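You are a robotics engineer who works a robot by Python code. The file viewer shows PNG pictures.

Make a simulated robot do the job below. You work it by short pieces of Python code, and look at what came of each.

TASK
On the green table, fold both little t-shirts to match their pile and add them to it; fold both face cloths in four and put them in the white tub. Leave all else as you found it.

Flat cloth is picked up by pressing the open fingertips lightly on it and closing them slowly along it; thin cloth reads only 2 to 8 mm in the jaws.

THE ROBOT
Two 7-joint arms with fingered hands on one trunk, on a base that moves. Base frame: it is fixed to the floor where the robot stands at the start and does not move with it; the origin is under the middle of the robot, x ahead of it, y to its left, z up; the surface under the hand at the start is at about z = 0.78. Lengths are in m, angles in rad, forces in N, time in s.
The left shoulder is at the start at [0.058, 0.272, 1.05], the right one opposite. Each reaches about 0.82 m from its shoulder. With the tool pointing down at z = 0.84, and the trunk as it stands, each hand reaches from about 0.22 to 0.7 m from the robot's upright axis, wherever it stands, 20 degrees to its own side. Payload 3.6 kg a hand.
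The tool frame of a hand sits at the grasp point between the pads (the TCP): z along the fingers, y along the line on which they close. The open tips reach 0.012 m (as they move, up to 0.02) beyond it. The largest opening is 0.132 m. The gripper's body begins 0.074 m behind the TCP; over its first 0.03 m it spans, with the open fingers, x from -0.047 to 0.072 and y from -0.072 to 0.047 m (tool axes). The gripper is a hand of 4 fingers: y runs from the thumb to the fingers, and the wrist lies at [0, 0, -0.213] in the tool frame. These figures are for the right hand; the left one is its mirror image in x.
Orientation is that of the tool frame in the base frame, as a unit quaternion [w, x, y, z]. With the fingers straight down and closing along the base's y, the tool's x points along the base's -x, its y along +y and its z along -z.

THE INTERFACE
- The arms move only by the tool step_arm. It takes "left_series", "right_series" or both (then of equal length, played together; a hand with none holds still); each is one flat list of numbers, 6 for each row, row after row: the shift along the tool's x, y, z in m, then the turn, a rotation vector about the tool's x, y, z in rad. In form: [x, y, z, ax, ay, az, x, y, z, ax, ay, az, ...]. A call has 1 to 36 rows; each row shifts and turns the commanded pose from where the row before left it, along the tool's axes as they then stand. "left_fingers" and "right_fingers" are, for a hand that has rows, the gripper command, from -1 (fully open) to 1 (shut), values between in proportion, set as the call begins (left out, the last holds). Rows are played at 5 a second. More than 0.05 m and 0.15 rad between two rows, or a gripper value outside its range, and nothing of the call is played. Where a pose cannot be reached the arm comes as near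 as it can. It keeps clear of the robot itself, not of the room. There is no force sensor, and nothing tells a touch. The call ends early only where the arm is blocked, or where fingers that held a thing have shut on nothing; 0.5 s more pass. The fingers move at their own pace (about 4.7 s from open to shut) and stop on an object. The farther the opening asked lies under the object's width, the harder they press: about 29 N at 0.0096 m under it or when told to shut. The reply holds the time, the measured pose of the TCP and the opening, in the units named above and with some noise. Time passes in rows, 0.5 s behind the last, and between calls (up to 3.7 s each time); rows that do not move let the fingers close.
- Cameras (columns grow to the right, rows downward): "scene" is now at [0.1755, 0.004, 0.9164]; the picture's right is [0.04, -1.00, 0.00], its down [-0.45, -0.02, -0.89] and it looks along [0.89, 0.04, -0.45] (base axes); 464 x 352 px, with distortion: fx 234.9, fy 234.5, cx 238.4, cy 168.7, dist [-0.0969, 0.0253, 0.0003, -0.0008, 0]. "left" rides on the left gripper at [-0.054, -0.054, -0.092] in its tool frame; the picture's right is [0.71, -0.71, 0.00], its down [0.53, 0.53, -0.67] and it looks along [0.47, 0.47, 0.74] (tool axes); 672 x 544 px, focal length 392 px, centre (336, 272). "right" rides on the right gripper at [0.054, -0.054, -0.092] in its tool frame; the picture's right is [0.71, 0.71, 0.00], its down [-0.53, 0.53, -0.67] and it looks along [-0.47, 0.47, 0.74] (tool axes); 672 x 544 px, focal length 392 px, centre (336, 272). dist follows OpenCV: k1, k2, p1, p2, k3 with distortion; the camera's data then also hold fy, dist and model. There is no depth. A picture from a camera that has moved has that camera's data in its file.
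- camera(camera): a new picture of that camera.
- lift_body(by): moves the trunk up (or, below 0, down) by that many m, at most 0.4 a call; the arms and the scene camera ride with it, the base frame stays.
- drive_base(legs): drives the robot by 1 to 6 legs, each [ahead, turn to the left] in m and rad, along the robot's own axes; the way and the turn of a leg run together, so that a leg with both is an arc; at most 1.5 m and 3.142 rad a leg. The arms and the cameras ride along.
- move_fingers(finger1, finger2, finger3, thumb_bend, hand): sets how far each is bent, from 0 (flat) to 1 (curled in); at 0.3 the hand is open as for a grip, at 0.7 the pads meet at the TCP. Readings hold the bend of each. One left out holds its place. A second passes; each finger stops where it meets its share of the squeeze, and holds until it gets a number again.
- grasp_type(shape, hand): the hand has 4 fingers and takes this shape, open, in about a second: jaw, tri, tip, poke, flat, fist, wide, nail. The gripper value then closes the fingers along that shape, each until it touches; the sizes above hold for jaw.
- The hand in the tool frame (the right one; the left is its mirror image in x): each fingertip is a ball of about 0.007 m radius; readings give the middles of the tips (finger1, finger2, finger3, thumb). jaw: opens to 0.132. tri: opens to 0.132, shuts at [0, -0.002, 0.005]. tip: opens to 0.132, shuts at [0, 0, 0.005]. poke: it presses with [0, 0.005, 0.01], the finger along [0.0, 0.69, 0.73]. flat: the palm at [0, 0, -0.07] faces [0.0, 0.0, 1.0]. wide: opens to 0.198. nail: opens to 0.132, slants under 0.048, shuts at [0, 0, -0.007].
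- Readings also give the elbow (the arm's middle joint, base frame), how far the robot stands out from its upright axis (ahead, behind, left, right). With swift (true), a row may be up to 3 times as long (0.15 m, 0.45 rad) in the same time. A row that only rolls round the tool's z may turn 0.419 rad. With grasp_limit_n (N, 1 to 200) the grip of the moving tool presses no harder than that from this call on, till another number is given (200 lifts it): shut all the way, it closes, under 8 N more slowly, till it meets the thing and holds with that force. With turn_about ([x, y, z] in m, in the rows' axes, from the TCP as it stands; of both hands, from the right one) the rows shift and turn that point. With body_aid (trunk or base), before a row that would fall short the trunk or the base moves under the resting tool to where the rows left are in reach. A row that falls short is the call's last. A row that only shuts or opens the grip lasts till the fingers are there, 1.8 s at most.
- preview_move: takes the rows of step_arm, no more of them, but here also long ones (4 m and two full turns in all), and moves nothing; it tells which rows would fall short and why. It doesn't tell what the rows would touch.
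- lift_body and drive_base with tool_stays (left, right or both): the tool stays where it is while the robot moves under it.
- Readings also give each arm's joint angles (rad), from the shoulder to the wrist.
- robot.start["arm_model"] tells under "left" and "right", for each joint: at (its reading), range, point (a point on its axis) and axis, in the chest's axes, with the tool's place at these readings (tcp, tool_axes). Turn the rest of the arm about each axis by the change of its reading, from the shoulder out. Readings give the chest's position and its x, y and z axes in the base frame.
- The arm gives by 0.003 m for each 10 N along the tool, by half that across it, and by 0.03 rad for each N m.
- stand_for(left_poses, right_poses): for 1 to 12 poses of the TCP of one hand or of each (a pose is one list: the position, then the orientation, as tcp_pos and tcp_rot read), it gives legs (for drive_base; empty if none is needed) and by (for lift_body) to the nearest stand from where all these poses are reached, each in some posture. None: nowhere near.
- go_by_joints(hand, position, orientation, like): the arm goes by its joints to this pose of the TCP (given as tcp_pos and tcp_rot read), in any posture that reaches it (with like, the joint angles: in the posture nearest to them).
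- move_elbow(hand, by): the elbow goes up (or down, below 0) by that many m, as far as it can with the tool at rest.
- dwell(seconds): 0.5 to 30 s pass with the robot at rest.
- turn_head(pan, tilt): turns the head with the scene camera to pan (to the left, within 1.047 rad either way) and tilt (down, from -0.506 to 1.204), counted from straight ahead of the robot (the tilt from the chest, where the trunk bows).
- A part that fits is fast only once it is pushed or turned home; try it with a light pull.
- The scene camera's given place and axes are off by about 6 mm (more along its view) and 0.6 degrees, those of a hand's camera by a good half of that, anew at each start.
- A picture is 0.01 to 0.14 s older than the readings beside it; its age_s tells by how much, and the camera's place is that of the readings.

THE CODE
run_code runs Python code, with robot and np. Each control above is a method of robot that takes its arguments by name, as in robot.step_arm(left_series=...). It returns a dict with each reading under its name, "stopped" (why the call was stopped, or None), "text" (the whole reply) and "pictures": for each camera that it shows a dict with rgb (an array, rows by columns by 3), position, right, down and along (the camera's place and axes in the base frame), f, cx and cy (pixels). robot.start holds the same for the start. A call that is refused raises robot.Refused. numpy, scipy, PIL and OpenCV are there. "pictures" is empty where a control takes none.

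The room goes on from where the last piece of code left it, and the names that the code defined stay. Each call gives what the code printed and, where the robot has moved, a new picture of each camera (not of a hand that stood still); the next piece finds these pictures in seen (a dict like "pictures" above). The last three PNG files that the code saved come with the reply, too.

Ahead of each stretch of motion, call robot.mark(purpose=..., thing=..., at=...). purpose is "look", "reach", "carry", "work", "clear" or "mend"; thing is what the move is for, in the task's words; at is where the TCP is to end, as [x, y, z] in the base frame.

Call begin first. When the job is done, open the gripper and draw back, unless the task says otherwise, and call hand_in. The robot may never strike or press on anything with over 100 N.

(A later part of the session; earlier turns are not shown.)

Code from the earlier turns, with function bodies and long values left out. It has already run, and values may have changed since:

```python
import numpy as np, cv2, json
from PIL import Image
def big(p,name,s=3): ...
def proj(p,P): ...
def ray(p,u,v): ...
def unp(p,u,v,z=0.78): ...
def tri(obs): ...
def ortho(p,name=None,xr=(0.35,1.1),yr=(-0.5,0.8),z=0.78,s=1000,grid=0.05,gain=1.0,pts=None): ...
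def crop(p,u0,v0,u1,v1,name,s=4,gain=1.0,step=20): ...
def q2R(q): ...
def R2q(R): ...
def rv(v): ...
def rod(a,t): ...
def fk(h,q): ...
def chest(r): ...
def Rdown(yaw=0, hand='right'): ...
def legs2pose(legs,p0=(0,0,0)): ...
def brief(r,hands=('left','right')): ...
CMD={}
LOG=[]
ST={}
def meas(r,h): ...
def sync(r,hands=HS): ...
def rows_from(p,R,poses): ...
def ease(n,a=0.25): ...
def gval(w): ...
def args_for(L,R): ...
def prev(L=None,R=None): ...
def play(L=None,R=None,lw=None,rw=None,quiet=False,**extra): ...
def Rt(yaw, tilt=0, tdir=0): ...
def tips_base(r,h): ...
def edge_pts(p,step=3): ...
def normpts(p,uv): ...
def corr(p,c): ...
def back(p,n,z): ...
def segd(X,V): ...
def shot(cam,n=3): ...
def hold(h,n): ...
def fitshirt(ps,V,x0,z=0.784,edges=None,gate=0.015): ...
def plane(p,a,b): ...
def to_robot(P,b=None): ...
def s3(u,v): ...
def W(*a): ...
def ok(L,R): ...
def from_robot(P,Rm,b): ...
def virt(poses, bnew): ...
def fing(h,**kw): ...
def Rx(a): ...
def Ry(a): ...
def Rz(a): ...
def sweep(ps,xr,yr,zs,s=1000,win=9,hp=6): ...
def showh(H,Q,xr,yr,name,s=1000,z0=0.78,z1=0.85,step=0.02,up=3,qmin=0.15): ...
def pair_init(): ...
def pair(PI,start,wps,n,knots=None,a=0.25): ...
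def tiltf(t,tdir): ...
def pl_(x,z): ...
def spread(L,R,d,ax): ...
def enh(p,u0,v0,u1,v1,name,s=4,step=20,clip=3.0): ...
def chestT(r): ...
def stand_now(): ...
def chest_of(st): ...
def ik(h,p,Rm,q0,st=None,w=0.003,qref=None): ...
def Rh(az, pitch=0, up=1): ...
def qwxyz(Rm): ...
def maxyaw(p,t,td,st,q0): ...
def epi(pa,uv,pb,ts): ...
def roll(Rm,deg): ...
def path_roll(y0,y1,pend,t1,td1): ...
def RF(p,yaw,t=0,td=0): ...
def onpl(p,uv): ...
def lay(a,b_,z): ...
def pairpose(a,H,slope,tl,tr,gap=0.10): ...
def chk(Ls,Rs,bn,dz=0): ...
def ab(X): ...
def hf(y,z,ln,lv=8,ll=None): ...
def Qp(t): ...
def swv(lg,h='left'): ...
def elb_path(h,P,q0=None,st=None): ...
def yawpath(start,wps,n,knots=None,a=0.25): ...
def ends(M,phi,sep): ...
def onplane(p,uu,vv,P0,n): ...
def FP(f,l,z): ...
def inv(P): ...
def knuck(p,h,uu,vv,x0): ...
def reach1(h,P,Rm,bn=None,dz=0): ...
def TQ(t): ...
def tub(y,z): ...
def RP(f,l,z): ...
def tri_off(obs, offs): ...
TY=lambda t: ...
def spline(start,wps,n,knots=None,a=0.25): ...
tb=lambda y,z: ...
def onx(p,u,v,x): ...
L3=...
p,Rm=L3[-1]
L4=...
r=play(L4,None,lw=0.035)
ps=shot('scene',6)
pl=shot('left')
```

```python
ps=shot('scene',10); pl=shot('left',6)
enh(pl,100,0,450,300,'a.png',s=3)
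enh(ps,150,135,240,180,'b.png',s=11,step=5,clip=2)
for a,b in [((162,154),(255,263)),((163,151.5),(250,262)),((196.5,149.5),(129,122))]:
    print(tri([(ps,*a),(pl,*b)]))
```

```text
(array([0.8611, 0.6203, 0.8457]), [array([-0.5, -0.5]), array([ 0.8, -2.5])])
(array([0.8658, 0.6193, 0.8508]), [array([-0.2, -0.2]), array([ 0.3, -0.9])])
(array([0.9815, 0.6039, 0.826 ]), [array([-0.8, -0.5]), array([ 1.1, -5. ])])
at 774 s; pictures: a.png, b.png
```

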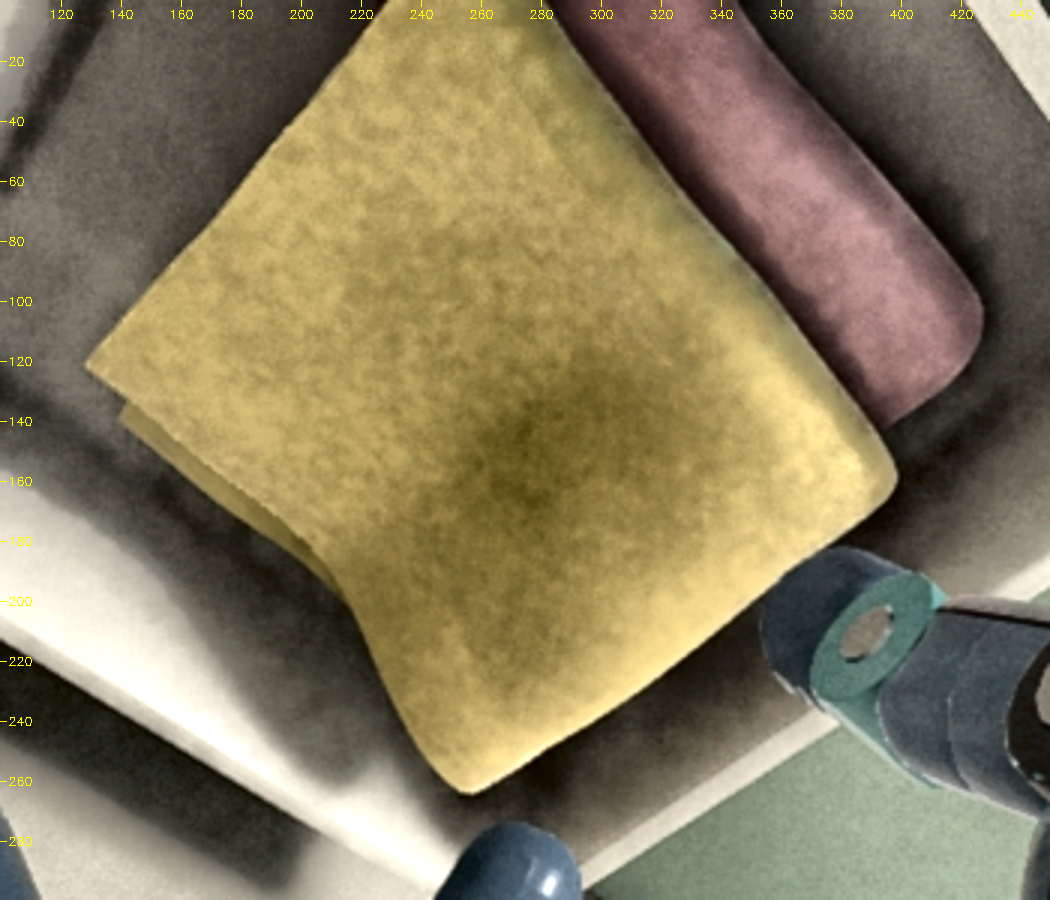

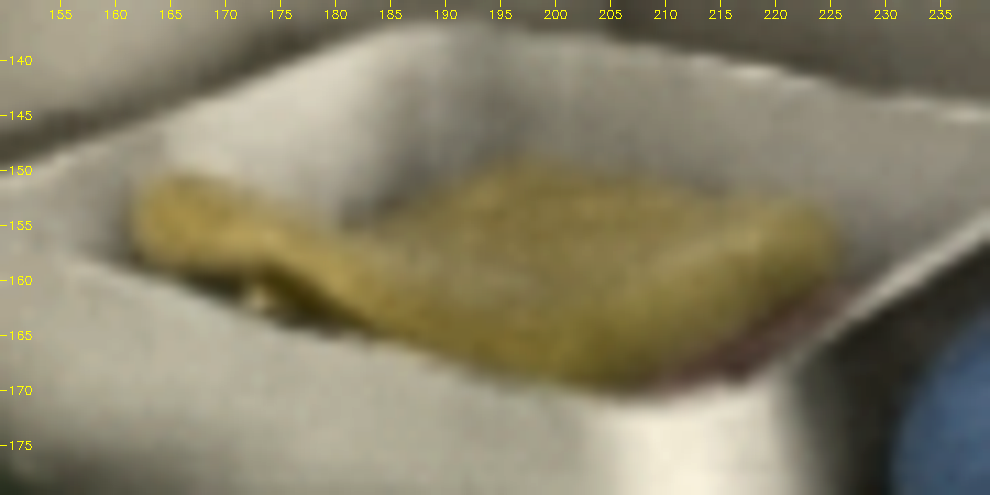

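```python
for yaw in (15,30):
    L5=spline(CMD['left'],[((0.83,0.487,0.97),Rt((93+yaw)/2,3,93)),((0.755,0.48,0.965),Rt(yaw))],14)
    print(yaw,ok(L5,None))
    for (E,q,e),(p,_) in list(zip(elb_path('left',L5),L5))[1::4]: print(p.round(3),E.round(3),q.round(2),round(e,4))
    p,Rm=L5[-1]; c=p+Rm@np.array([-0.054,-0.054,-0.092])
    for T in [(0.86,0.60,0.82),(0.86,0.50,0.81),(0.98,0.6,0.82)]:
        d=Rm.T@(np.array(T)-c); z=d@np.array([0.47,0.47,0.74]); print(c.round(3),T,336+392*d@np.array([0.71,-0.71,0])/z,272+392*d@np.array([0.53,0.53,-0.67])/z)
```

```text
15 (True, 'every row is in reach')
[0.897 0.49  0.966] [0.613 0.504 1.216] [ 1.51  0.9  -1.61  0.88 -1.36  1.43 -1.36] 0.0
[0.844 0.488 0.97 ] [0.571 0.557 1.233] [ 1.5   1.12 -1.59  1.27 -1.38  1.39 -1.67] 0.0
[0.787 0.484 0.968] [0.528 0.595 1.242] [ 1.47  1.3  -1.56  1.59 -1.39  1.35 -2.06] 0.0
[0.755 0.48  0.965] [0.505 0.61  1.244] [ 1.45  1.39 -1.55  1.73 -1.39  1.32 -2.3 ] 0.0
[0.717 0.414 1.057] (0.86, 0.6, 0.82) 299.11783940242873 290.6365985694831
[0.717 0.414 1.057] (0.86, 0.5, 0.81) 222.20965872328037 193.7014519422409
[0.717 0.414 1.057] (0.98, 0.6, 0.82) 192.5382054574988 336.2748035258413
30 (True, 'every row is in reach')
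[0.897 0.49  0.966] [0.613 0.504 1.216] [ 1.51  0.9  -1.61  0.87 -1.36  1.43 -1.34] 0.0
[0.844 0.488 0.97 ] [0.572 0.557 1.233] [ 1.51  1.12 -1.59  1.27 -1.38  1.39 -1.56] 0.0
[0.787 0.484 0.968] [0.528 0.594 1.243] [ 1.48  1.3  -1.57  1.58 -1.39  1.34 -1.86] 0.0
[0.755 0.48  0.965] [0.505 0.61  1.246] [ 1.46  1.39 -1.56  1.73 -1.39  1.32 -2.04] 0.0
[0.735 0.406 1.057] (0.86, 0.6, 0.82) 249.78751842057397 278.9535971660678
[0.735 0.406 1.057] (0.86, 0.5, 0.81) 192.74571077135658 163.19389707169046
[0.735 0.406 1.057] (0.98, 0.6, 0.82) 121.54985107089405 305.2248448582598
at 774 s; pictures: scene
```

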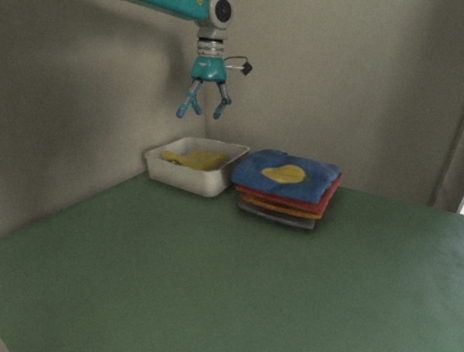

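```python
yaw=20
L5=spline(CMD['left'],[((0.835,0.468,0.97),Rt((93+yaw)/2,3,93)),((0.765,0.445,0.965),Rt(yaw))],14)
print(ok(L5,None))
Es=[E for E,q,e in elb_path('left',L5)]; print(max(E[1] for E in Es))
assert max(E[1] for E in Es)<0.60
robot.mark(purpose='clear',thing='yellow face cloth',at=[0.765,0.445,0.965])
r=play(L5,None,lw=0.10); brief(r,('left',))
ps=shot('scene',6); pl=shot('left',6)
uv=proj(pl,np.array([[0.86,0.60,0.82],[0.86,0.5,0.81]])); print(uv)
enh(pl,140,130,420,380,'a.png',s=4,clip=2)
```

```text
(True, 'every row is in reach')
0.5956893335584398
left at [0.7645 0.4457 0.9656] err [-0.0005  0.0007  0.0006] rot [ 0.001 -0.006 -0.001] w 0.0989 tips [-0.0006  0.057   0.0049 -0.0007 -0.0558  0.0063]
t 777.5 stopped None base [0.3091, 0.0706, 0.021] chest [0.3135, 0.072, 1.1684] out [0.54, 0.26, 0.6, 0.56]
  left [0.7645, 0.4457, 0.9656] [0.002, 0.574, 0.819, 0.002] w 0.0989 bend [0.04, 0.4, 0.05, 0.41] q [1.492, 1.339, -1.541, 1.768, -1.408, 1.325, -2.11] elb [0.527, 0.6, 1.245]
[[308.0843 310.5226]
 [248.2996 220.5658]]
at 777 s; pictures: scene, left, a.png
```

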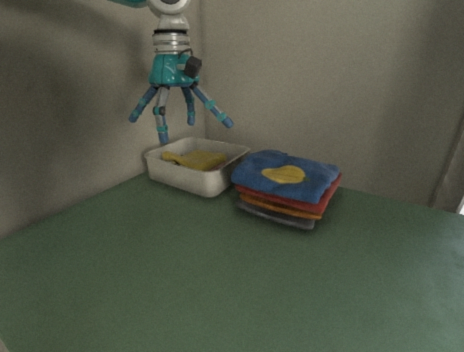

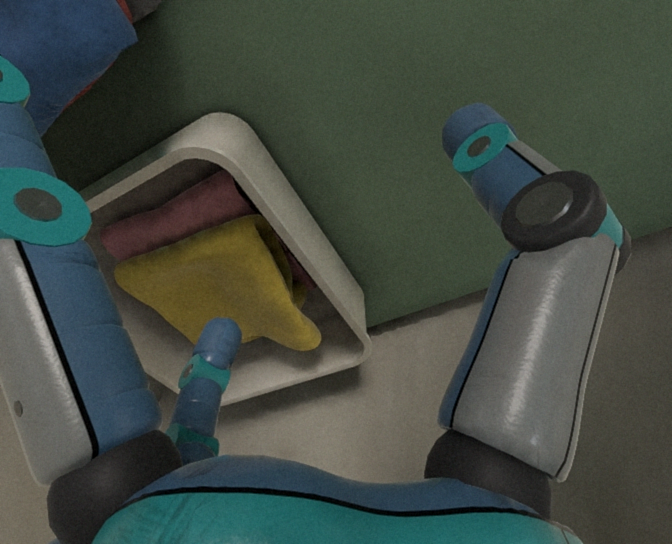

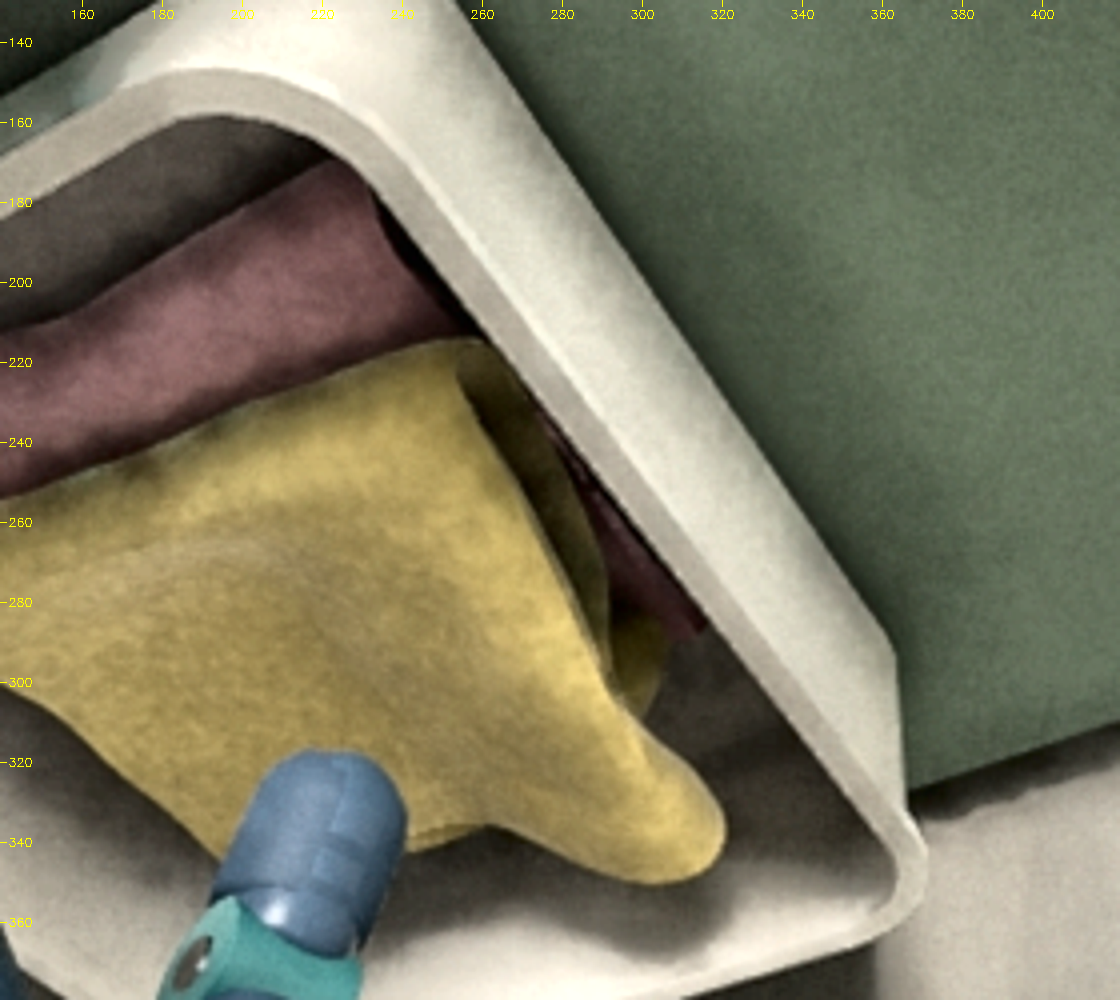

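```python
pl=shot('left',12); ps=shot('scene',12)
# virtual upright view from the left camera toward the corner
def view(p,T,name,f=2600,W=1000,H=800,gain=1.8,gam=0.7):
    a=np.array(T)-p['position']; a/=np.linalg.norm(a); rt=np.cross(a,[0,0,1]); rt/=np.linalg.norm(rt); dn=np.cross(a,rt)
    U,V=np.meshgrid(np.arange(W)-W/2,np.arange(H)-H/2)
    P=p['position']+a+U[...,None]/f*rt+V[...,None]/f*dn
    uv=proj(p,P).astype(np.float32); im=cv2.remap(p['rgb'],uv[...,0],uv[...,1],cv2.INTER_CUBIC)
    im=(np.clip(im/255.*gain,0,1)**gam*255).astype(np.uint8); Image.fromarray(im).save(name); return uv
UV=view(pl,(0.88,0.56,0.82),'a.png',f=1800,gain=1.5)
for uv in [(305,285),(306,296),(300,310),(292,280),(292,298),(315,287),(320,338),(262,336)]:
    print(uv,[unp(pl,*uv,z).round(3).tolist() for z in (0.79,0.80,0.81,0.82,0.83)])
for b in [(297,300),(292,285),(305,287),(300,292)]:
    print(b,tri([(ps,173,161.5),(pl,*b)]))
print(tri([(ps,163,153),(pl,314,342)]))
```

```text
(305, 285) [[0.863, 0.595, 0.79], [0.858, 0.587, 0.8], [0.853, 0.579, 0.81], [0.848, 0.571, 0.82], [0.842, 0.562, 0.83]]
(306, 296) [[0.869, 0.609, 0.79], [0.864, 0.6, 0.8], [0.858, 0.591, 0.81], [0.853, 0.583, 0.82], [0.848, 0.574, 0.83]]
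(300, 310) [[0.884, 0.624, 0.79], [0.878, 0.615, 0.8], [0.872, 0.606, 0.81], [0.866, 0.596, 0.82], [0.86, 0.587, 0.83]]
(292, 280) [[0.871, 0.584, 0.79], [0.865, 0.577, 0.8], [0.86, 0.569, 0.81], [0.855, 0.561, 0.82], [0.849, 0.553, 0.83]]
(292, 298) [[0.883, 0.606, 0.79], [0.877, 0.597, 0.8], [0.871, 0.588, 0.81], [0.865, 0.58, 0.82], [0.859, 0.571, 0.83]]
(315, 287) [[0.855, 0.602, 0.79], [0.851, 0.593, 0.8], [0.846, 0.585, 0.81], [0.841, 0.576, 0.82], [0.836, 0.568, 0.83]]
(320, 338) [[0.886, 0.673, 0.79], [0.88, 0.662, 0.8], [0.874, 0.651, 0.81], [0.868, 0.64, 0.82], [0.862, 0.629, 0.83]]
(262, 336) [[0.941, 0.644, 0.79], [0.933, 0.634, 0.8], [0.925, 0.624, 0.81], [0.917, 0.614, 0.82], [0.909, 0.604, 0.83]]
(297, 300) (array([0.8525, 0.5678, 0.8379]), [array([-0.1, -0. ]), array([-0.4, -0.2])])
(292, 285) (array([0.841 , 0.5484, 0.8461]), [array([1.6, 0.2]), array([4.7, 1.9])])
(305, 287) (array([0.8342, 0.5476, 0.8492]), [array([-0.3, -0.1]), array([-1.1, -0.5])])
(300, 292) (array([0.8423, 0.5556, 0.8443]), [array([0., 0.]), array([-0., -0.])])
(array([0.8554, 0.6064, 0.8526]), [array([0.1, 0. ]), array([0.2, 0.1])])
at 777 s; pictures: a.png
```

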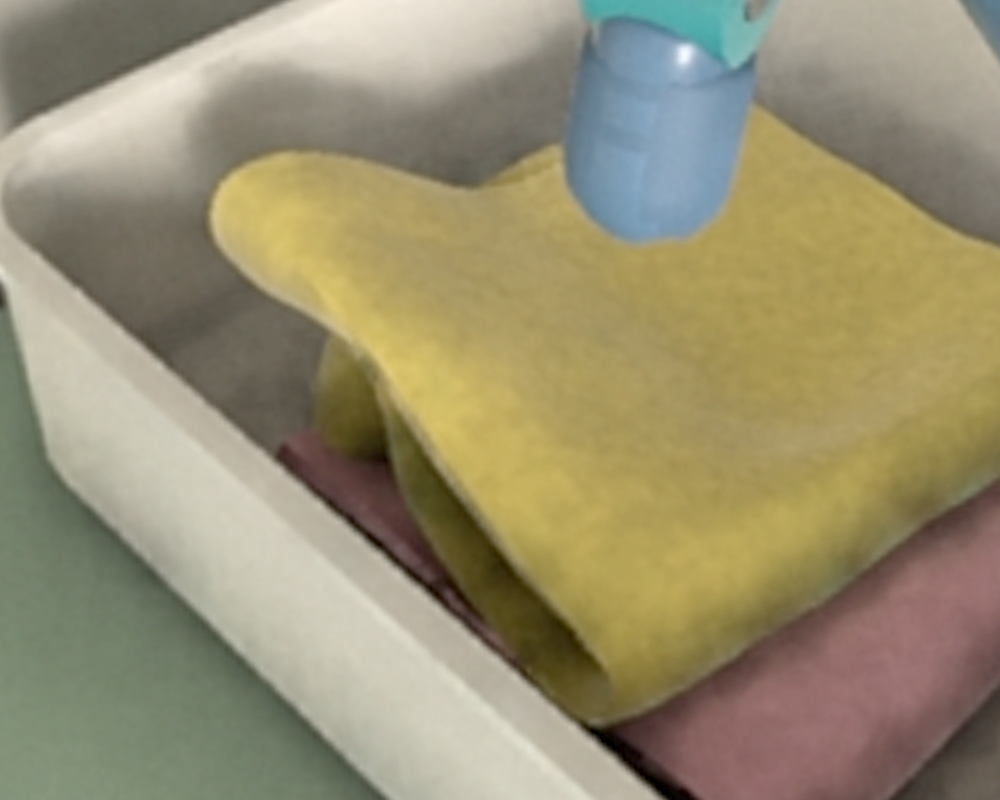

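```python
crop(ps,120,40,250,160,'a.png',s=7,gain=1.5,step=10)
pt,Rt_=meas(ST['r'],'left')
for uv in [(229,123),(197,88),(210,103)]:
    P=onplane(ps,np.array(uv[0]),np.array(uv[1]),pt,Rt_[:,1]); print(uv,(Rt_.T@(np.squeeze(P)-pt)).round(3))
# camera of the previous look (t=774.3), rebuilt from the tool pose
l=[l for l in LOG if abs(l['clock']-774.3)<0.05][-1]
p0,R0=meas(l,'left'); T=R0@Rt_.T
p774=dict(pl); p774['position']=p0+T@(pl['position']-pt)
for k in ('right','down','along'): p774[k]=T@pl[k]
print(pl.keys())
for name,a,b in [('yellow corner',(255,263),(314,342)),('yellow loop near',(398,160),(256,216)),('pink corner',(427,108),(226,170)),('rim corner',(512,130),(205,152))]:
    print(name,tri([(p774,*a),(pl,*b)]))
```

```text
(229, 123) [-0.1   -0.    -0.015]
(197, 88) [-0.044 -0.    -0.072]
(210, 103) [-0.066 -0.    -0.048]
dict_keys(['position', 'right', 'down', 'along', 'f', 'cx', 'cy', 'age_s', 'rgb'])
yellow corner (array([0.8608, 0.6181, 0.8456]), [array([ 1.8, -3.1]), array([1.1, 2.9])])
yellow loop near (array([0.8483, 0.4955, 0.818 ]), [array([ 0.5, -0.7]), array([0.4, 0.6])])
pink corner (array([0.8569, 0.4643, 0.797 ]), [array([ 2.3, -2.8]), array([1.8, 2.4])])
rim corner (array([0.8372, 0.4308, 0.8454]), [array([-0.8,  0.8]), array([-0.7, -0.8])])
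at 777 s; pictures: a.png
```

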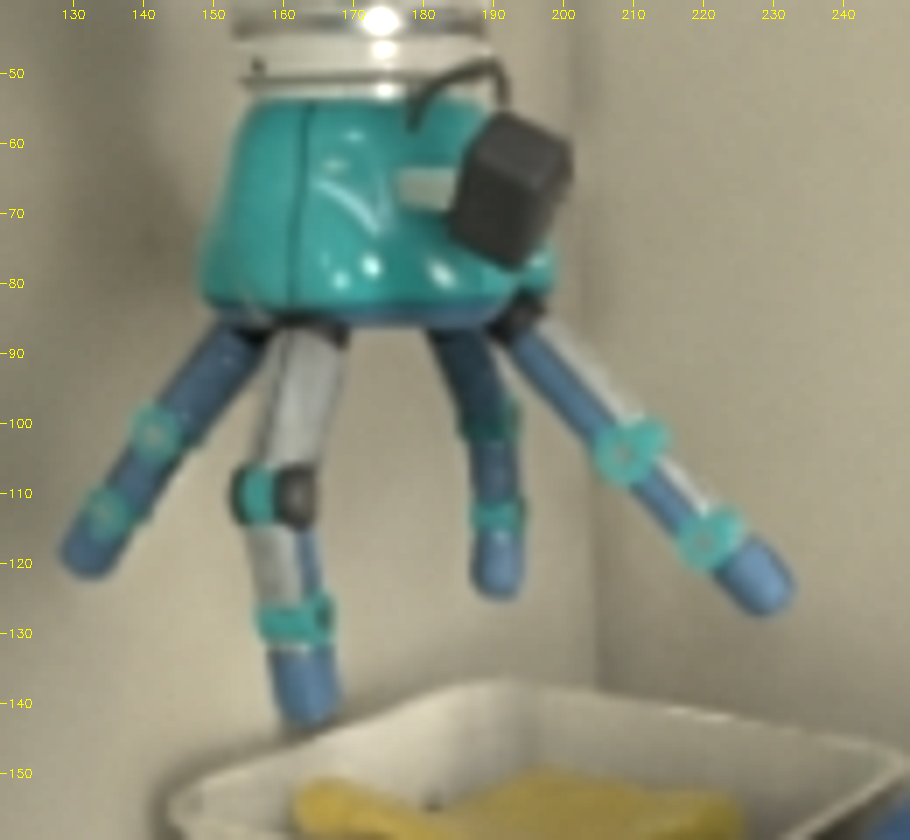

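```python
for uv in [(240,166),(270,200),(300,240),(330,282),(190,147),(150,160),(100,190)]:
    print(uv,unp(pl,*uv,0.848).round(3))
ortho(pl,'a.png',xr=(0.78,1.06),yr=(0.38,0.70),z=0.848,s=2500,gain=1.3)
RM=Rt(93,-2,93)
L6=spline(CMD['left'],[((0.83,0.485,0.95),Rt(68)),((0.872,0.505,0.915),Rt(90,-1,93)),((0.879,0.508,0.872),RM)],16)
print(ok(L6,None))
L7=spline(L6[-1],[((0.879,0.508,0.821),RM)],6); L8=spline(L7[-1],[((0.88,0.497,0.843),RM),((0.881,0.481,0.856),Rt(93,4,93))],7)
print(ok(L6+L7+L8,None))
for (E,q,e),(p,_) in list(zip(elb_path('left',L6+L7+L8),L6+L7+L8))[::3]: print(p.round(3),E.round(3),q.round(2),round(e,4))
```

```text
(240, 166) [0.823 0.446 0.848]
(270, 200) [0.819 0.473 0.848]
(300, 240) [0.817 0.509 0.848]
(330, 282) [0.815 0.553 0.848]
(190, 147) [0.842 0.425 0.848]
(150, 160) [0.868 0.421 0.848]
(100, 190) [0.91  0.424 0.848]
(True, 'every row is in reach')
(True, 'every row is in reach')
[0.766 0.446 0.965] [0.527 0.595 1.244] [ 1.47  1.31 -1.55  1.72 -1.4   1.32 -2.12] 0.0
[0.784 0.458 0.963] [0.535 0.59  1.241] [ 1.47  1.28 -1.56  1.62 -1.38  1.33 -1.94] 0.0
[0.815 0.477 0.955] [0.551 0.578 1.233] [ 1.46  1.21 -1.58  1.44 -1.36  1.32 -1.67] 0.0
[0.849 0.495 0.94 ] [0.574 0.558 1.217] [ 1.44  1.1  -1.59  1.19 -1.32  1.32 -1.48] 0.0
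[0.875 0.507 0.902] [0.596 0.533 1.186] [ 1.37  0.97 -1.59  0.94 -1.28  1.29 -1.38] 0.0
[0.879 0.508 0.872] [0.601 0.524 1.167] [ 1.32  0.92 -1.59  0.85 -1.27  1.25 -1.4 ] 0.0
[0.879 0.508 0.846] [0.604 0.518 1.151] [ 1.28  0.88 -1.59  0.8  -1.27  1.22 -1.42] 0.0
[0.879 0.508 0.821] [0.607 0.509 1.134] [ 1.24  0.83 -1.59  0.73 -1.27  1.19 -1.45] 0.0
[0.88  0.498 0.842] [0.606 0.514 1.149] [ 1.28  0.86 -1.59  0.81 -1.28  1.21 -1.39] 0.0
[0.881 0.483 0.856] [0.611 0.508 1.164] [ 1.35  0.86 -1.65  0.9  -1.36  1.22 -1.25] 0.0
at 777 s; pictures: scene, a.png
```

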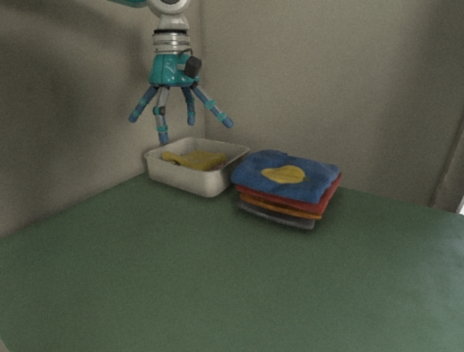

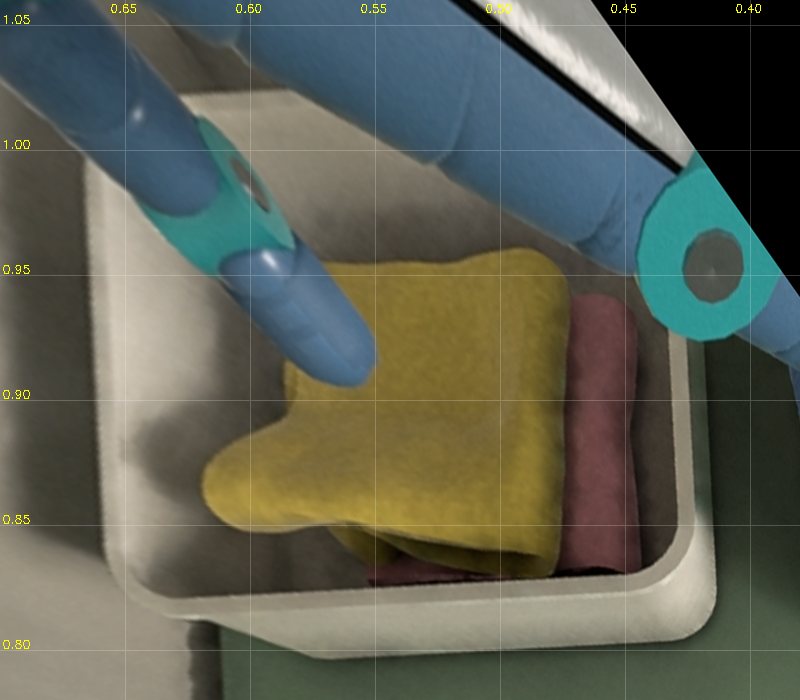

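```python
L6=spline(CMD['left'],[((0.83,0.485,0.95),Rt(68)),((0.875,0.505,0.915),Rt(90,-1,93)),((0.883,0.508,0.866),RM)],16)
robot.mark(purpose='mend',thing='yellow face cloth',at=[0.883,0.508,0.866])
r=play(L6,None,lw=0.035); brief(r,('left',)); print(tips_base(r,'left'))
p777=pl
ps=shot('scene',6); pl=shot('left',6)
crop(ps,135,90,265,200,'a.png',s=7,gain=1.4,step=10)
ortho(pl,'b.png',xr=(0.80,1.02),yr=(0.42,0.66),z=0.818,s=3000,gain=1.5)
```

```text
left at [0.8824 0.5082 0.8665] err [-0.0006  0.0002  0.0005] rot [-0.001 -0.001 -0.002] w 0.0343 tips [ 0.0003  0.0234  0.0048 -0.0003 -0.0234  0.0045]
t 780.9 stopped None base [0.3091, 0.0706, 0.021] chest [0.3138, 0.0719, 1.1673] out [0.69, 0.26, 0.52, 0.56]
  left [0.8824, 0.5082, 0.8665] [0.001, -0.025, 1.0, -0.018] w 0.0343 bend [0.05, 0.59, 0.06, 0.6] q [1.351, 0.937, -1.613, 0.88, -1.26, 1.23, -1.386] elb [0.605, 0.5282, 1.167]
[[0.9781 0.5127 0.8766]
 [0.8809 0.5314 0.8609]
 [0.7866 0.5035 0.8759]
 [0.8839 0.4847 0.8628]]
at 781 s; pictures: scene, left, a.png, b.png
```

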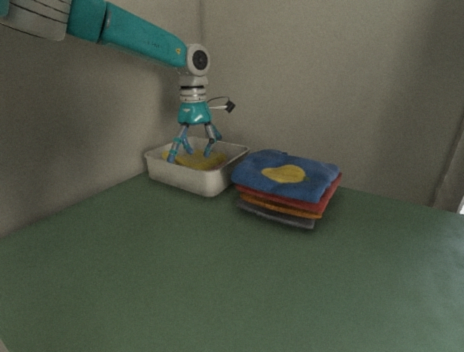

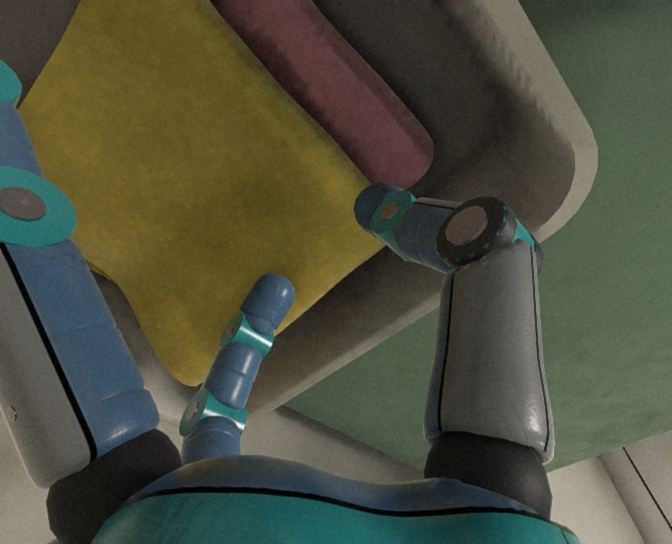

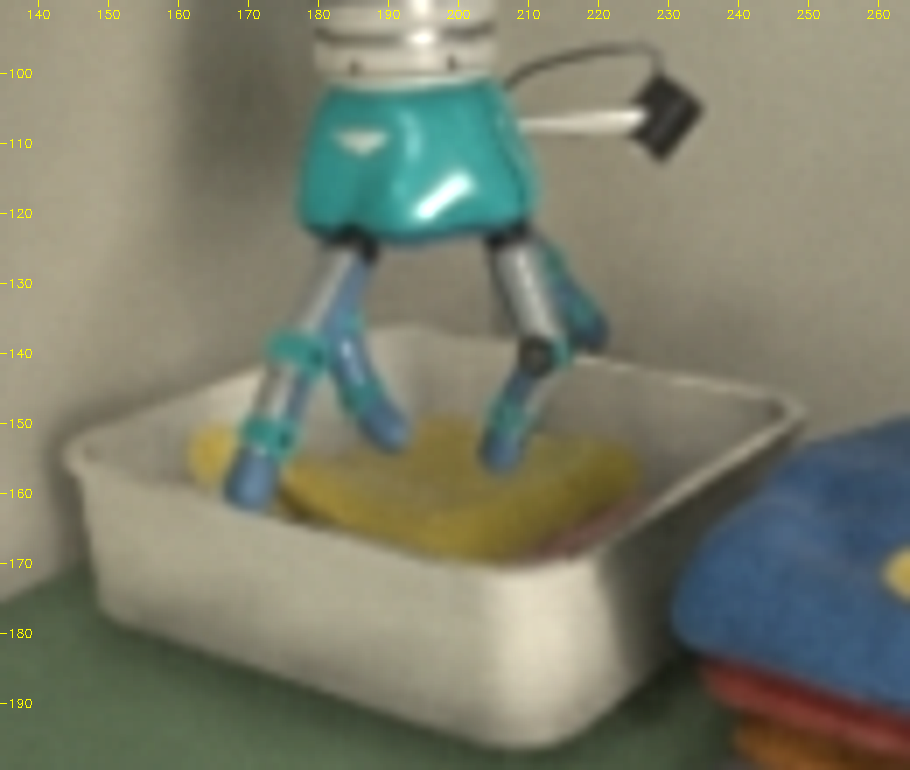

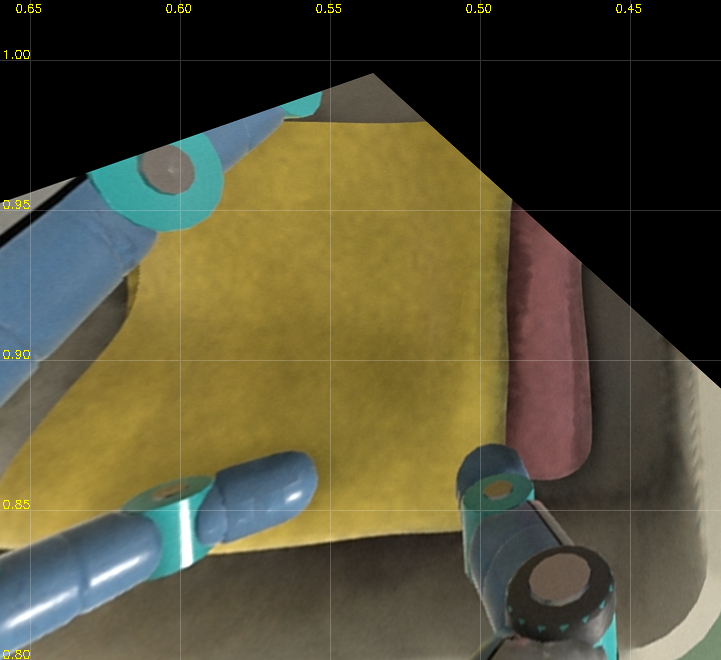

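```python
robot.mark(purpose='mend',thing='yellow face cloth',at=[0.883,0.505,0.820])
L7=spline(CMD['left'],[((0.883,0.505,0.842),RM),((0.883,0.505,0.820),RM)],7)
r=play(L7,None); print(tips_base(r,'left'))
ps=shot('scene',6); pl=shot('left',6)
crop(ps,135,100,265,210,'a.png',s=7,gain=1.4,step=10)
enh(pl,150,50,520,420,'b.png',s=2,clip=2)
```

```text
left at [0.8827 0.5057 0.8215] err [-0.0003  0.0007  0.0015] rot [ 0.001 -0.001 -0.004] w 0.0347 tips [ 0.0003  0.0234  0.0048 -0.0003 -0.0234  0.0045]
[[0.9784 0.51   0.8316]
 [0.8813 0.5289 0.8159]
 [0.7869 0.5012 0.8309]
 [0.8841 0.4822 0.8178]]
at 783 s; pictures: scene, left, a.png, b.png
```

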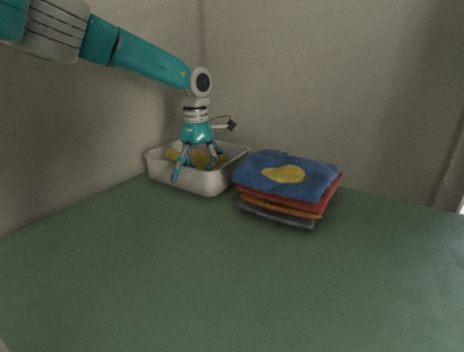

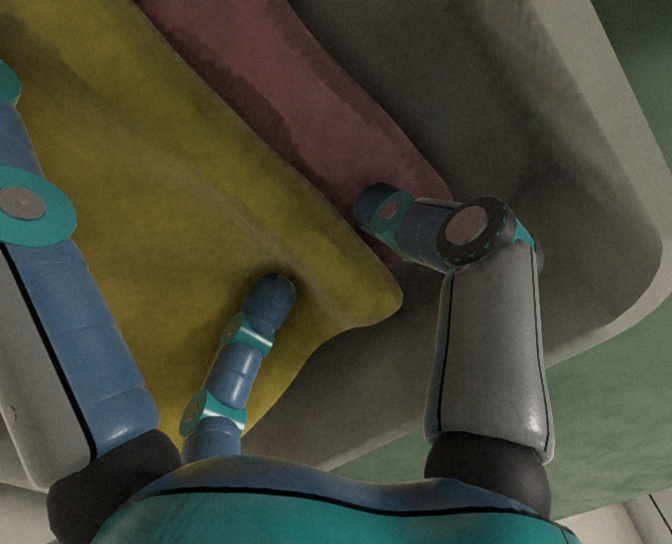

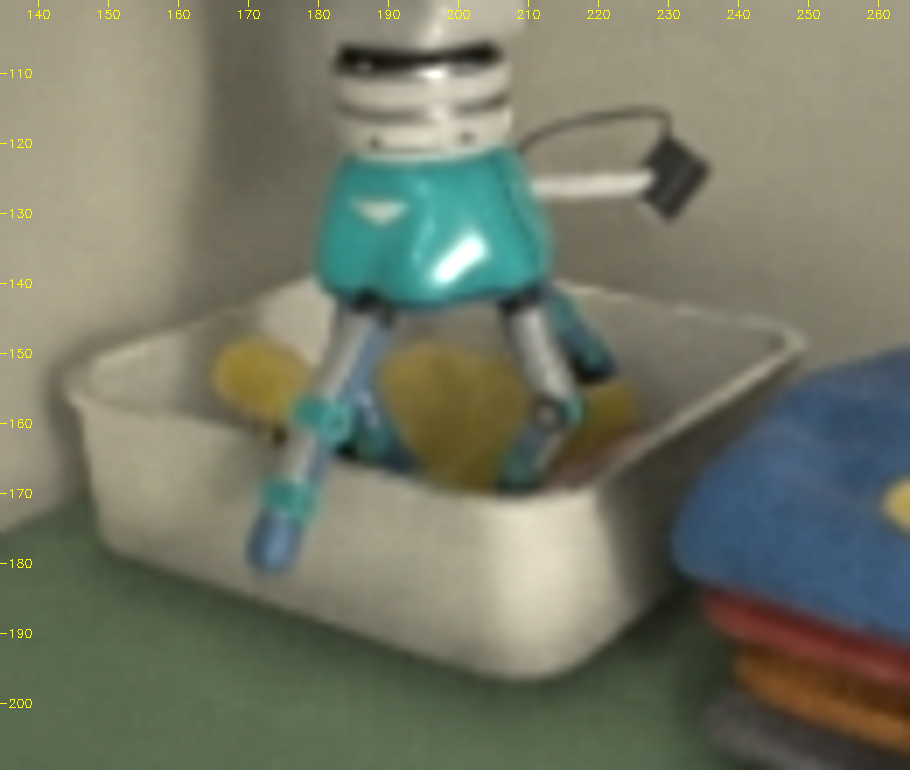

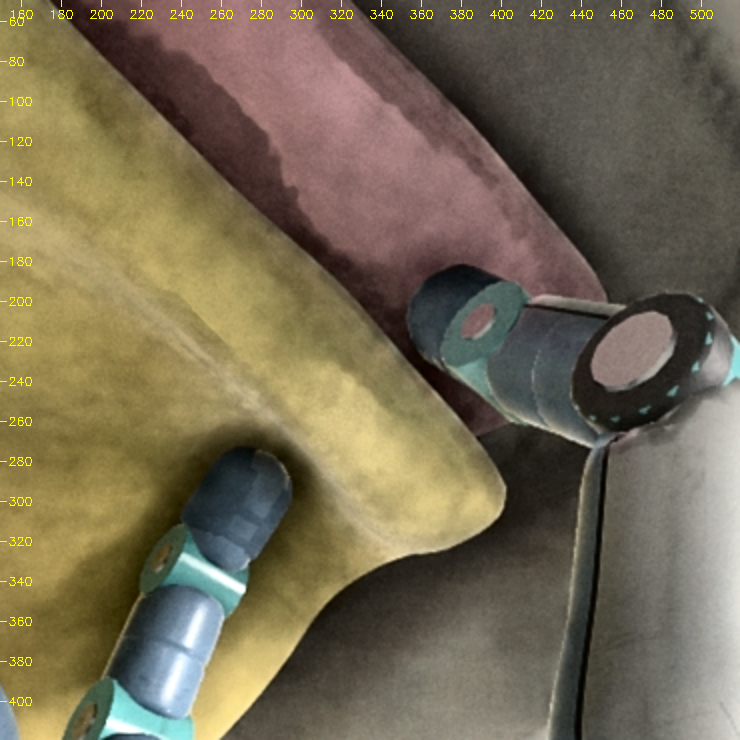

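```python
robot.mark(purpose='mend',thing='yellow face cloth',at=[0.884,0.479,0.855])
r=fing('left',finger1=0,finger3=0,finger2=0.75,thumb_bend=0.76)
pl=shot('left',4); enh(pl,150,50,520,420,'b.png',s=2,clip=2)
```

```text
left w 0.0847 bend [0.0, 0.64, 0.02, 0.68] tips [[-0.0977, 0.0002, -0.012], [-0.0004, 0.0157, 0.006], [0.0991, -0.0005, -0.0111], [0.0002, -0.0047, 0.0036]] at [0.8833, 0.5063, 0.8216] None
at 784 s; pictures: scene, left, b.png
```

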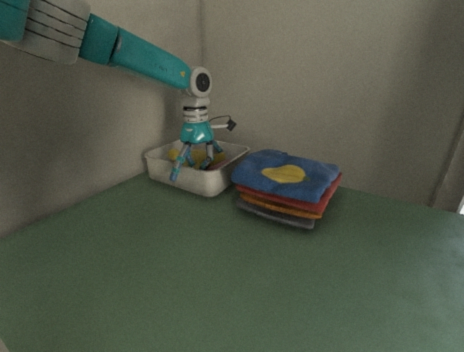

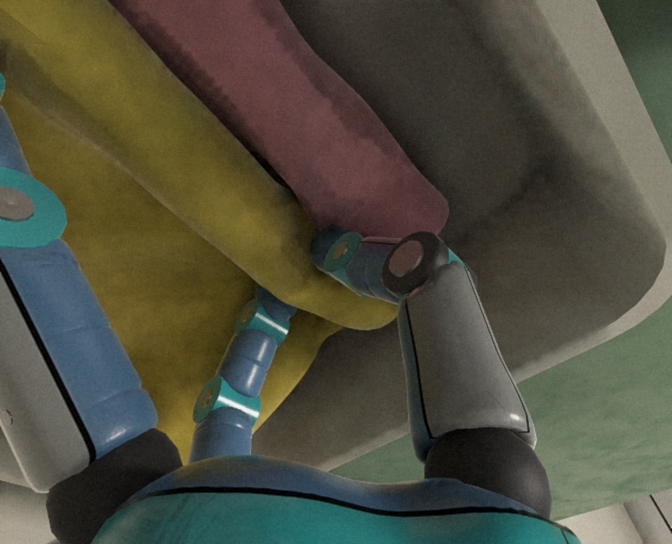

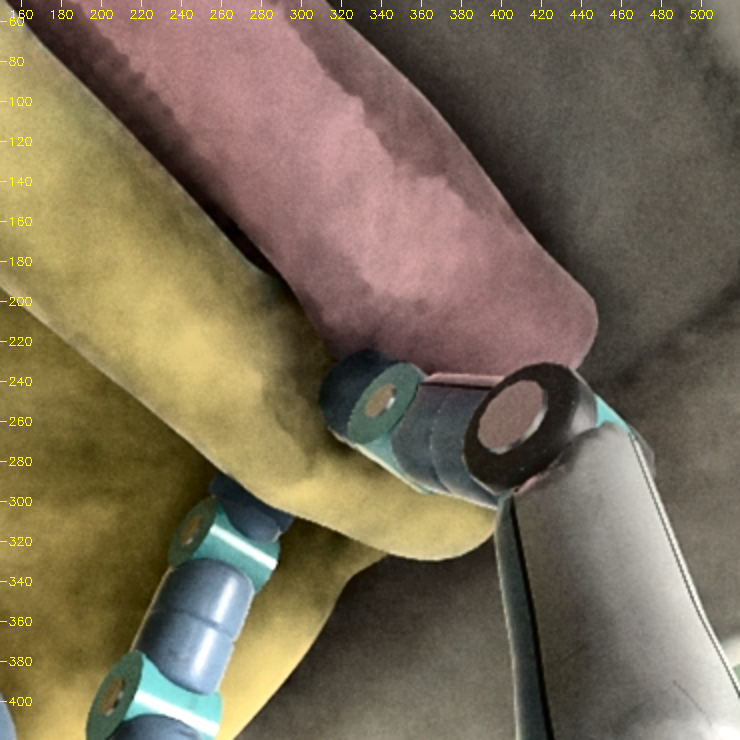

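```python
L8=spline(CMD['left'],[((0.8835,0.497,0.842),RM),((0.885,0.476,0.856),Rt(93,5,93))],8)
r=play(L8,None); print(tips_base(r,'left'))
ps=shot('scene',8); pl=shot('left',6)
crop(ps,135,100,265,210,'a.png',s=7,gain=1.4,step=10)
enh(pl,0,0,520,480,'b.png',s=2,clip=2)
```

```text
left at [0.8851 0.4771 0.8563] err [0.0001 0.0011 0.0003] rot [-0.003 -0.004 -0.001] w 0.0847 tips [ 0.0004  0.0136  0.0063 -0.0002 -0.0044  0.0042]
[[0.9834 0.4818 0.8672]
 [0.884  0.4911 0.8512]
 [0.7862 0.4705 0.8669]
 [0.8855 0.4731 0.8517]]
at 786 s; pictures: scene, left, a.png, b.png
```

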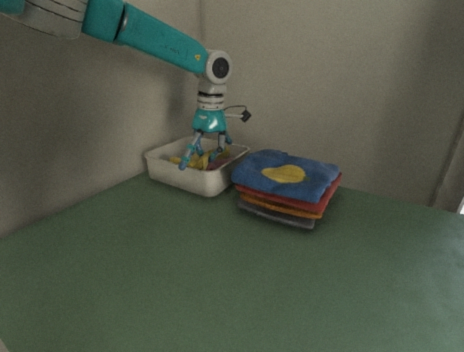

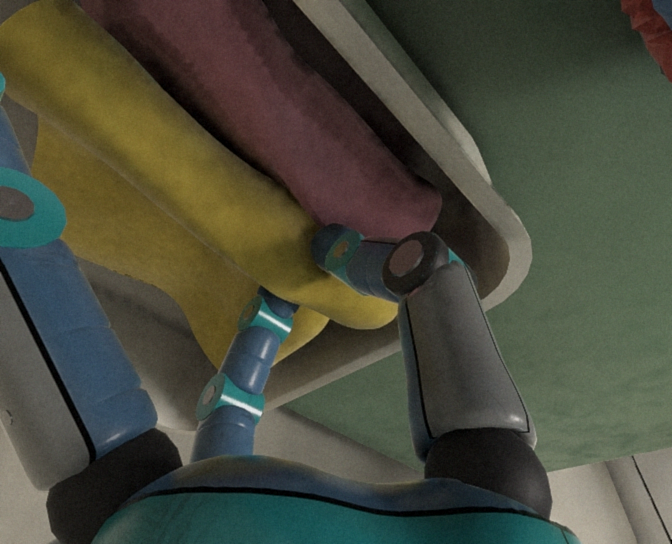

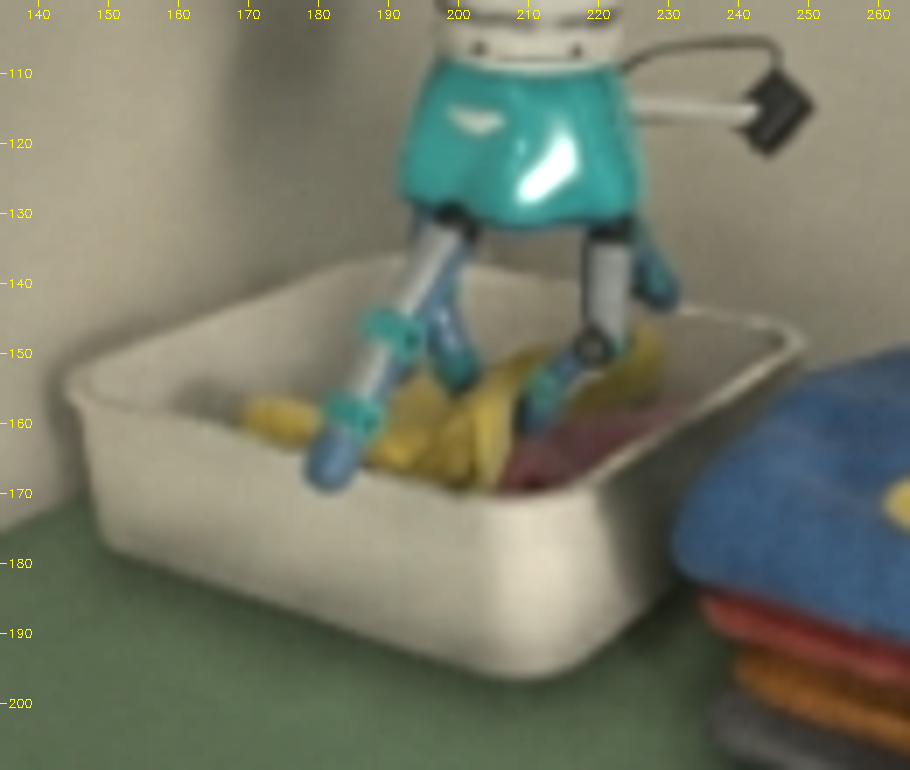

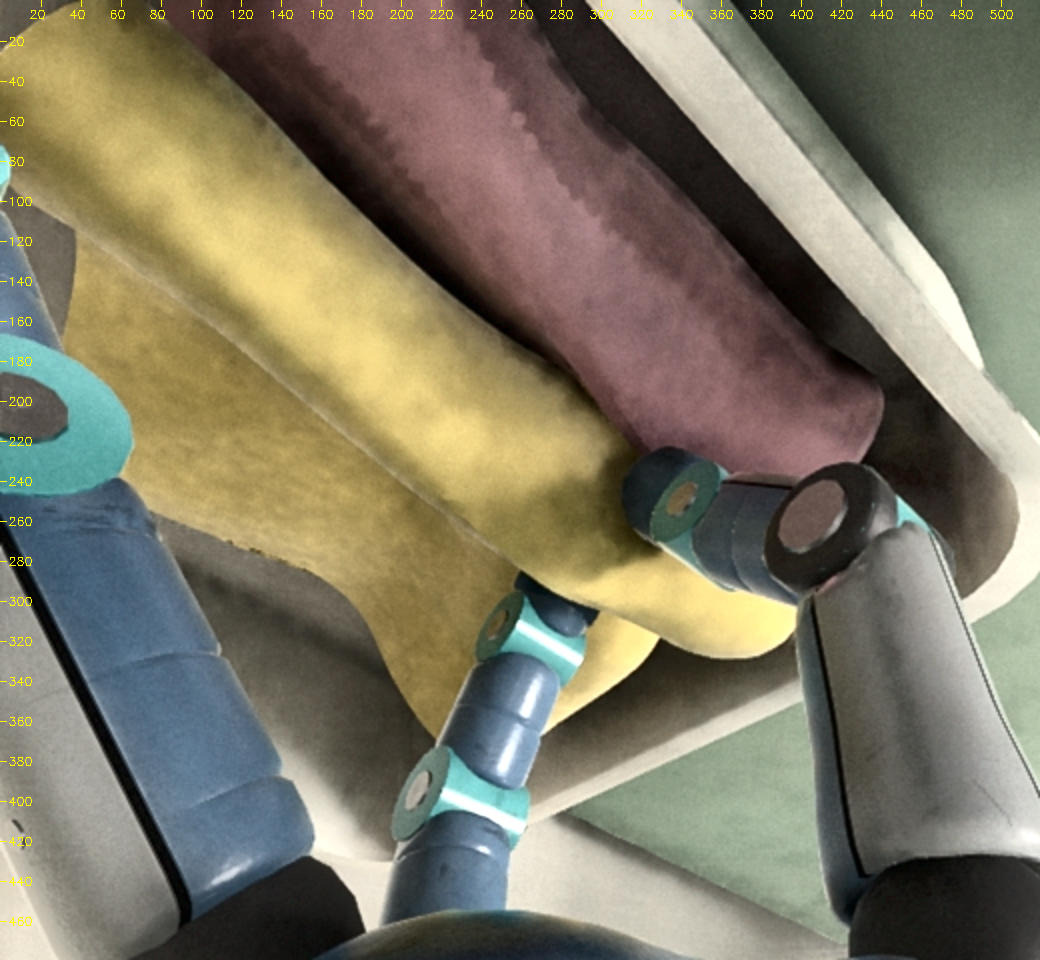

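```python
print(tri([(ps,169.5,159),(pl,218,368)]))
for uv in [(440,200),(420,185),(310,80),(262,0),(505,245),(400,120),(295,0),(170,298),(90,260)]:
    print(uv,[unp(pl,*uv,z).round(3).tolist() for z in (0.80,0.815,0.83,0.848)])
UV=view(pl,(0.90,0.49,0.82),'a.png',f=450,gain=1.5)
```

```text
(array([0.855 , 0.583 , 0.8399]), [array([-0.1, -0.2]), array([ 0.4, -0.8])])
(440, 200) [[0.846, 0.45, 0.8], [0.856, 0.446, 0.815], [0.866, 0.442, 0.83], [0.878, 0.438, 0.848]]
(420, 185) [[0.858, 0.453, 0.8], [0.867, 0.449, 0.815], [0.875, 0.444, 0.83], [0.886, 0.439, 0.848]]
(310, 80) [[0.919, 0.459, 0.8], [0.921, 0.454, 0.815], [0.924, 0.449, 0.83], [0.927, 0.443, 0.848]]
(262, 0) [[0.945, 0.453, 0.8], [0.945, 0.449, 0.815], [0.945, 0.445, 0.83], [0.945, 0.44, 0.848]]
(505, 245) [[0.805, 0.44, 0.8], [0.819, 0.437, 0.815], [0.833, 0.434, 0.83], [0.85, 0.431, 0.848]]
(400, 120) [[0.886, 0.443, 0.8], [0.892, 0.44, 0.815], [0.898, 0.436, 0.83], [0.905, 0.433, 0.848]]
(295, 0) [[0.939, 0.446, 0.8], [0.939, 0.442, 0.815], [0.94, 0.439, 0.83], [0.94, 0.434, 0.848]]
(170, 298) [[0.886, 0.607, 0.8], [0.892, 0.587, 0.815], [0.898, 0.567, 0.83], [0.905, 0.543, 0.848]]
(90, 260) [[0.931, 0.615, 0.8], [0.932, 0.594, 0.815], [0.933, 0.573, 0.83], [0.935, 0.548, 0.848]]
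at 786 s; pictures: a.png
```

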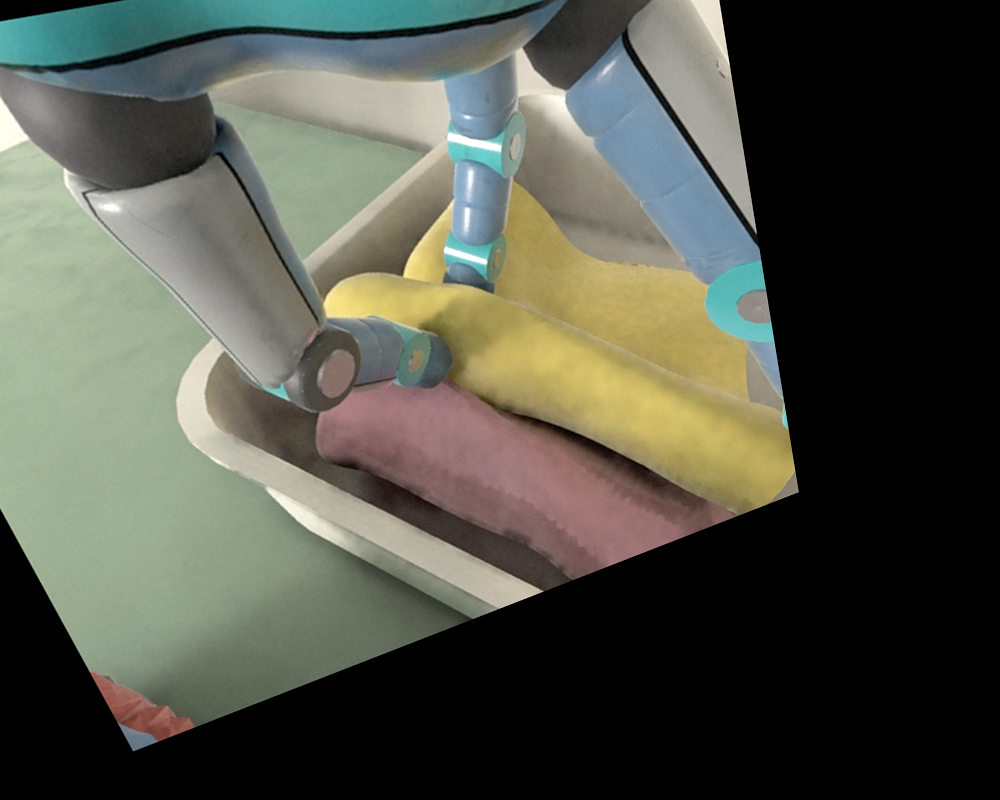

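```python
robot.mark(purpose='mend',thing='yellow face cloth',at=[0.884,0.486,0.838])
r=play(spline(CMD['left'],[((0.884,0.486,0.838),Rt(93,3,93))],4),None)
robot.mark(purpose='clear',thing='yellow face cloth',at=[0.895,0.49,0.955])
L9=hold('left',3)+spline(CMD['left'],[((0.885,0.486,0.885),Rt(93,3,93)),((0.895,0.49,0.955),Rt(93,3,93))],9)
r=play(L9,None,lw=0.028); brief(r,('left',))
ps=shot('scene',8); pl=shot('left',6)
crop(ps,135,100,265,210,'a.png',s=7,gain=1.4,step=10)
ortho(pl,'b.png',xr=(0.78,1.06),yr=(0.38,0.70),z=0.81,s=2500,gain=1.4)
```

```text
left at [0.8832 0.4862 0.8383] err [-0.0008  0.0002  0.0003] rot [-0.004 -0.001 -0.   ] w 0.0847 tips [ 0.0004  0.0136  0.0063 -0.0002 -0.0044  0.0042]
left at [0.8943 0.4909 0.9555] err [-0.0007  0.0009  0.0005] rot [-0.002 -0.001  0.002] w 0.0279 tips [ 0.0004  0.0201  0.0049 -0.0005 -0.02    0.0047]
t 791.0 stopped None base [0.3091, 0.0706, 0.021] chest [0.3138, 0.0719, 1.1673] out [0.7, 0.26, 0.51, 0.56]
  left [0.8943, 0.4909, 0.9555] [0.0, -0.027, 0.999, 0.025] w 0.0279 bend [0.08, 0.62, 0.08, 0.62] q [1.52, 0.953, -1.616, 0.939, -1.321, 1.396, -1.276] elb [0.6102, 0.518, 1.2149]
at 791 s; pictures: scene, left, a.png, b.png
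```

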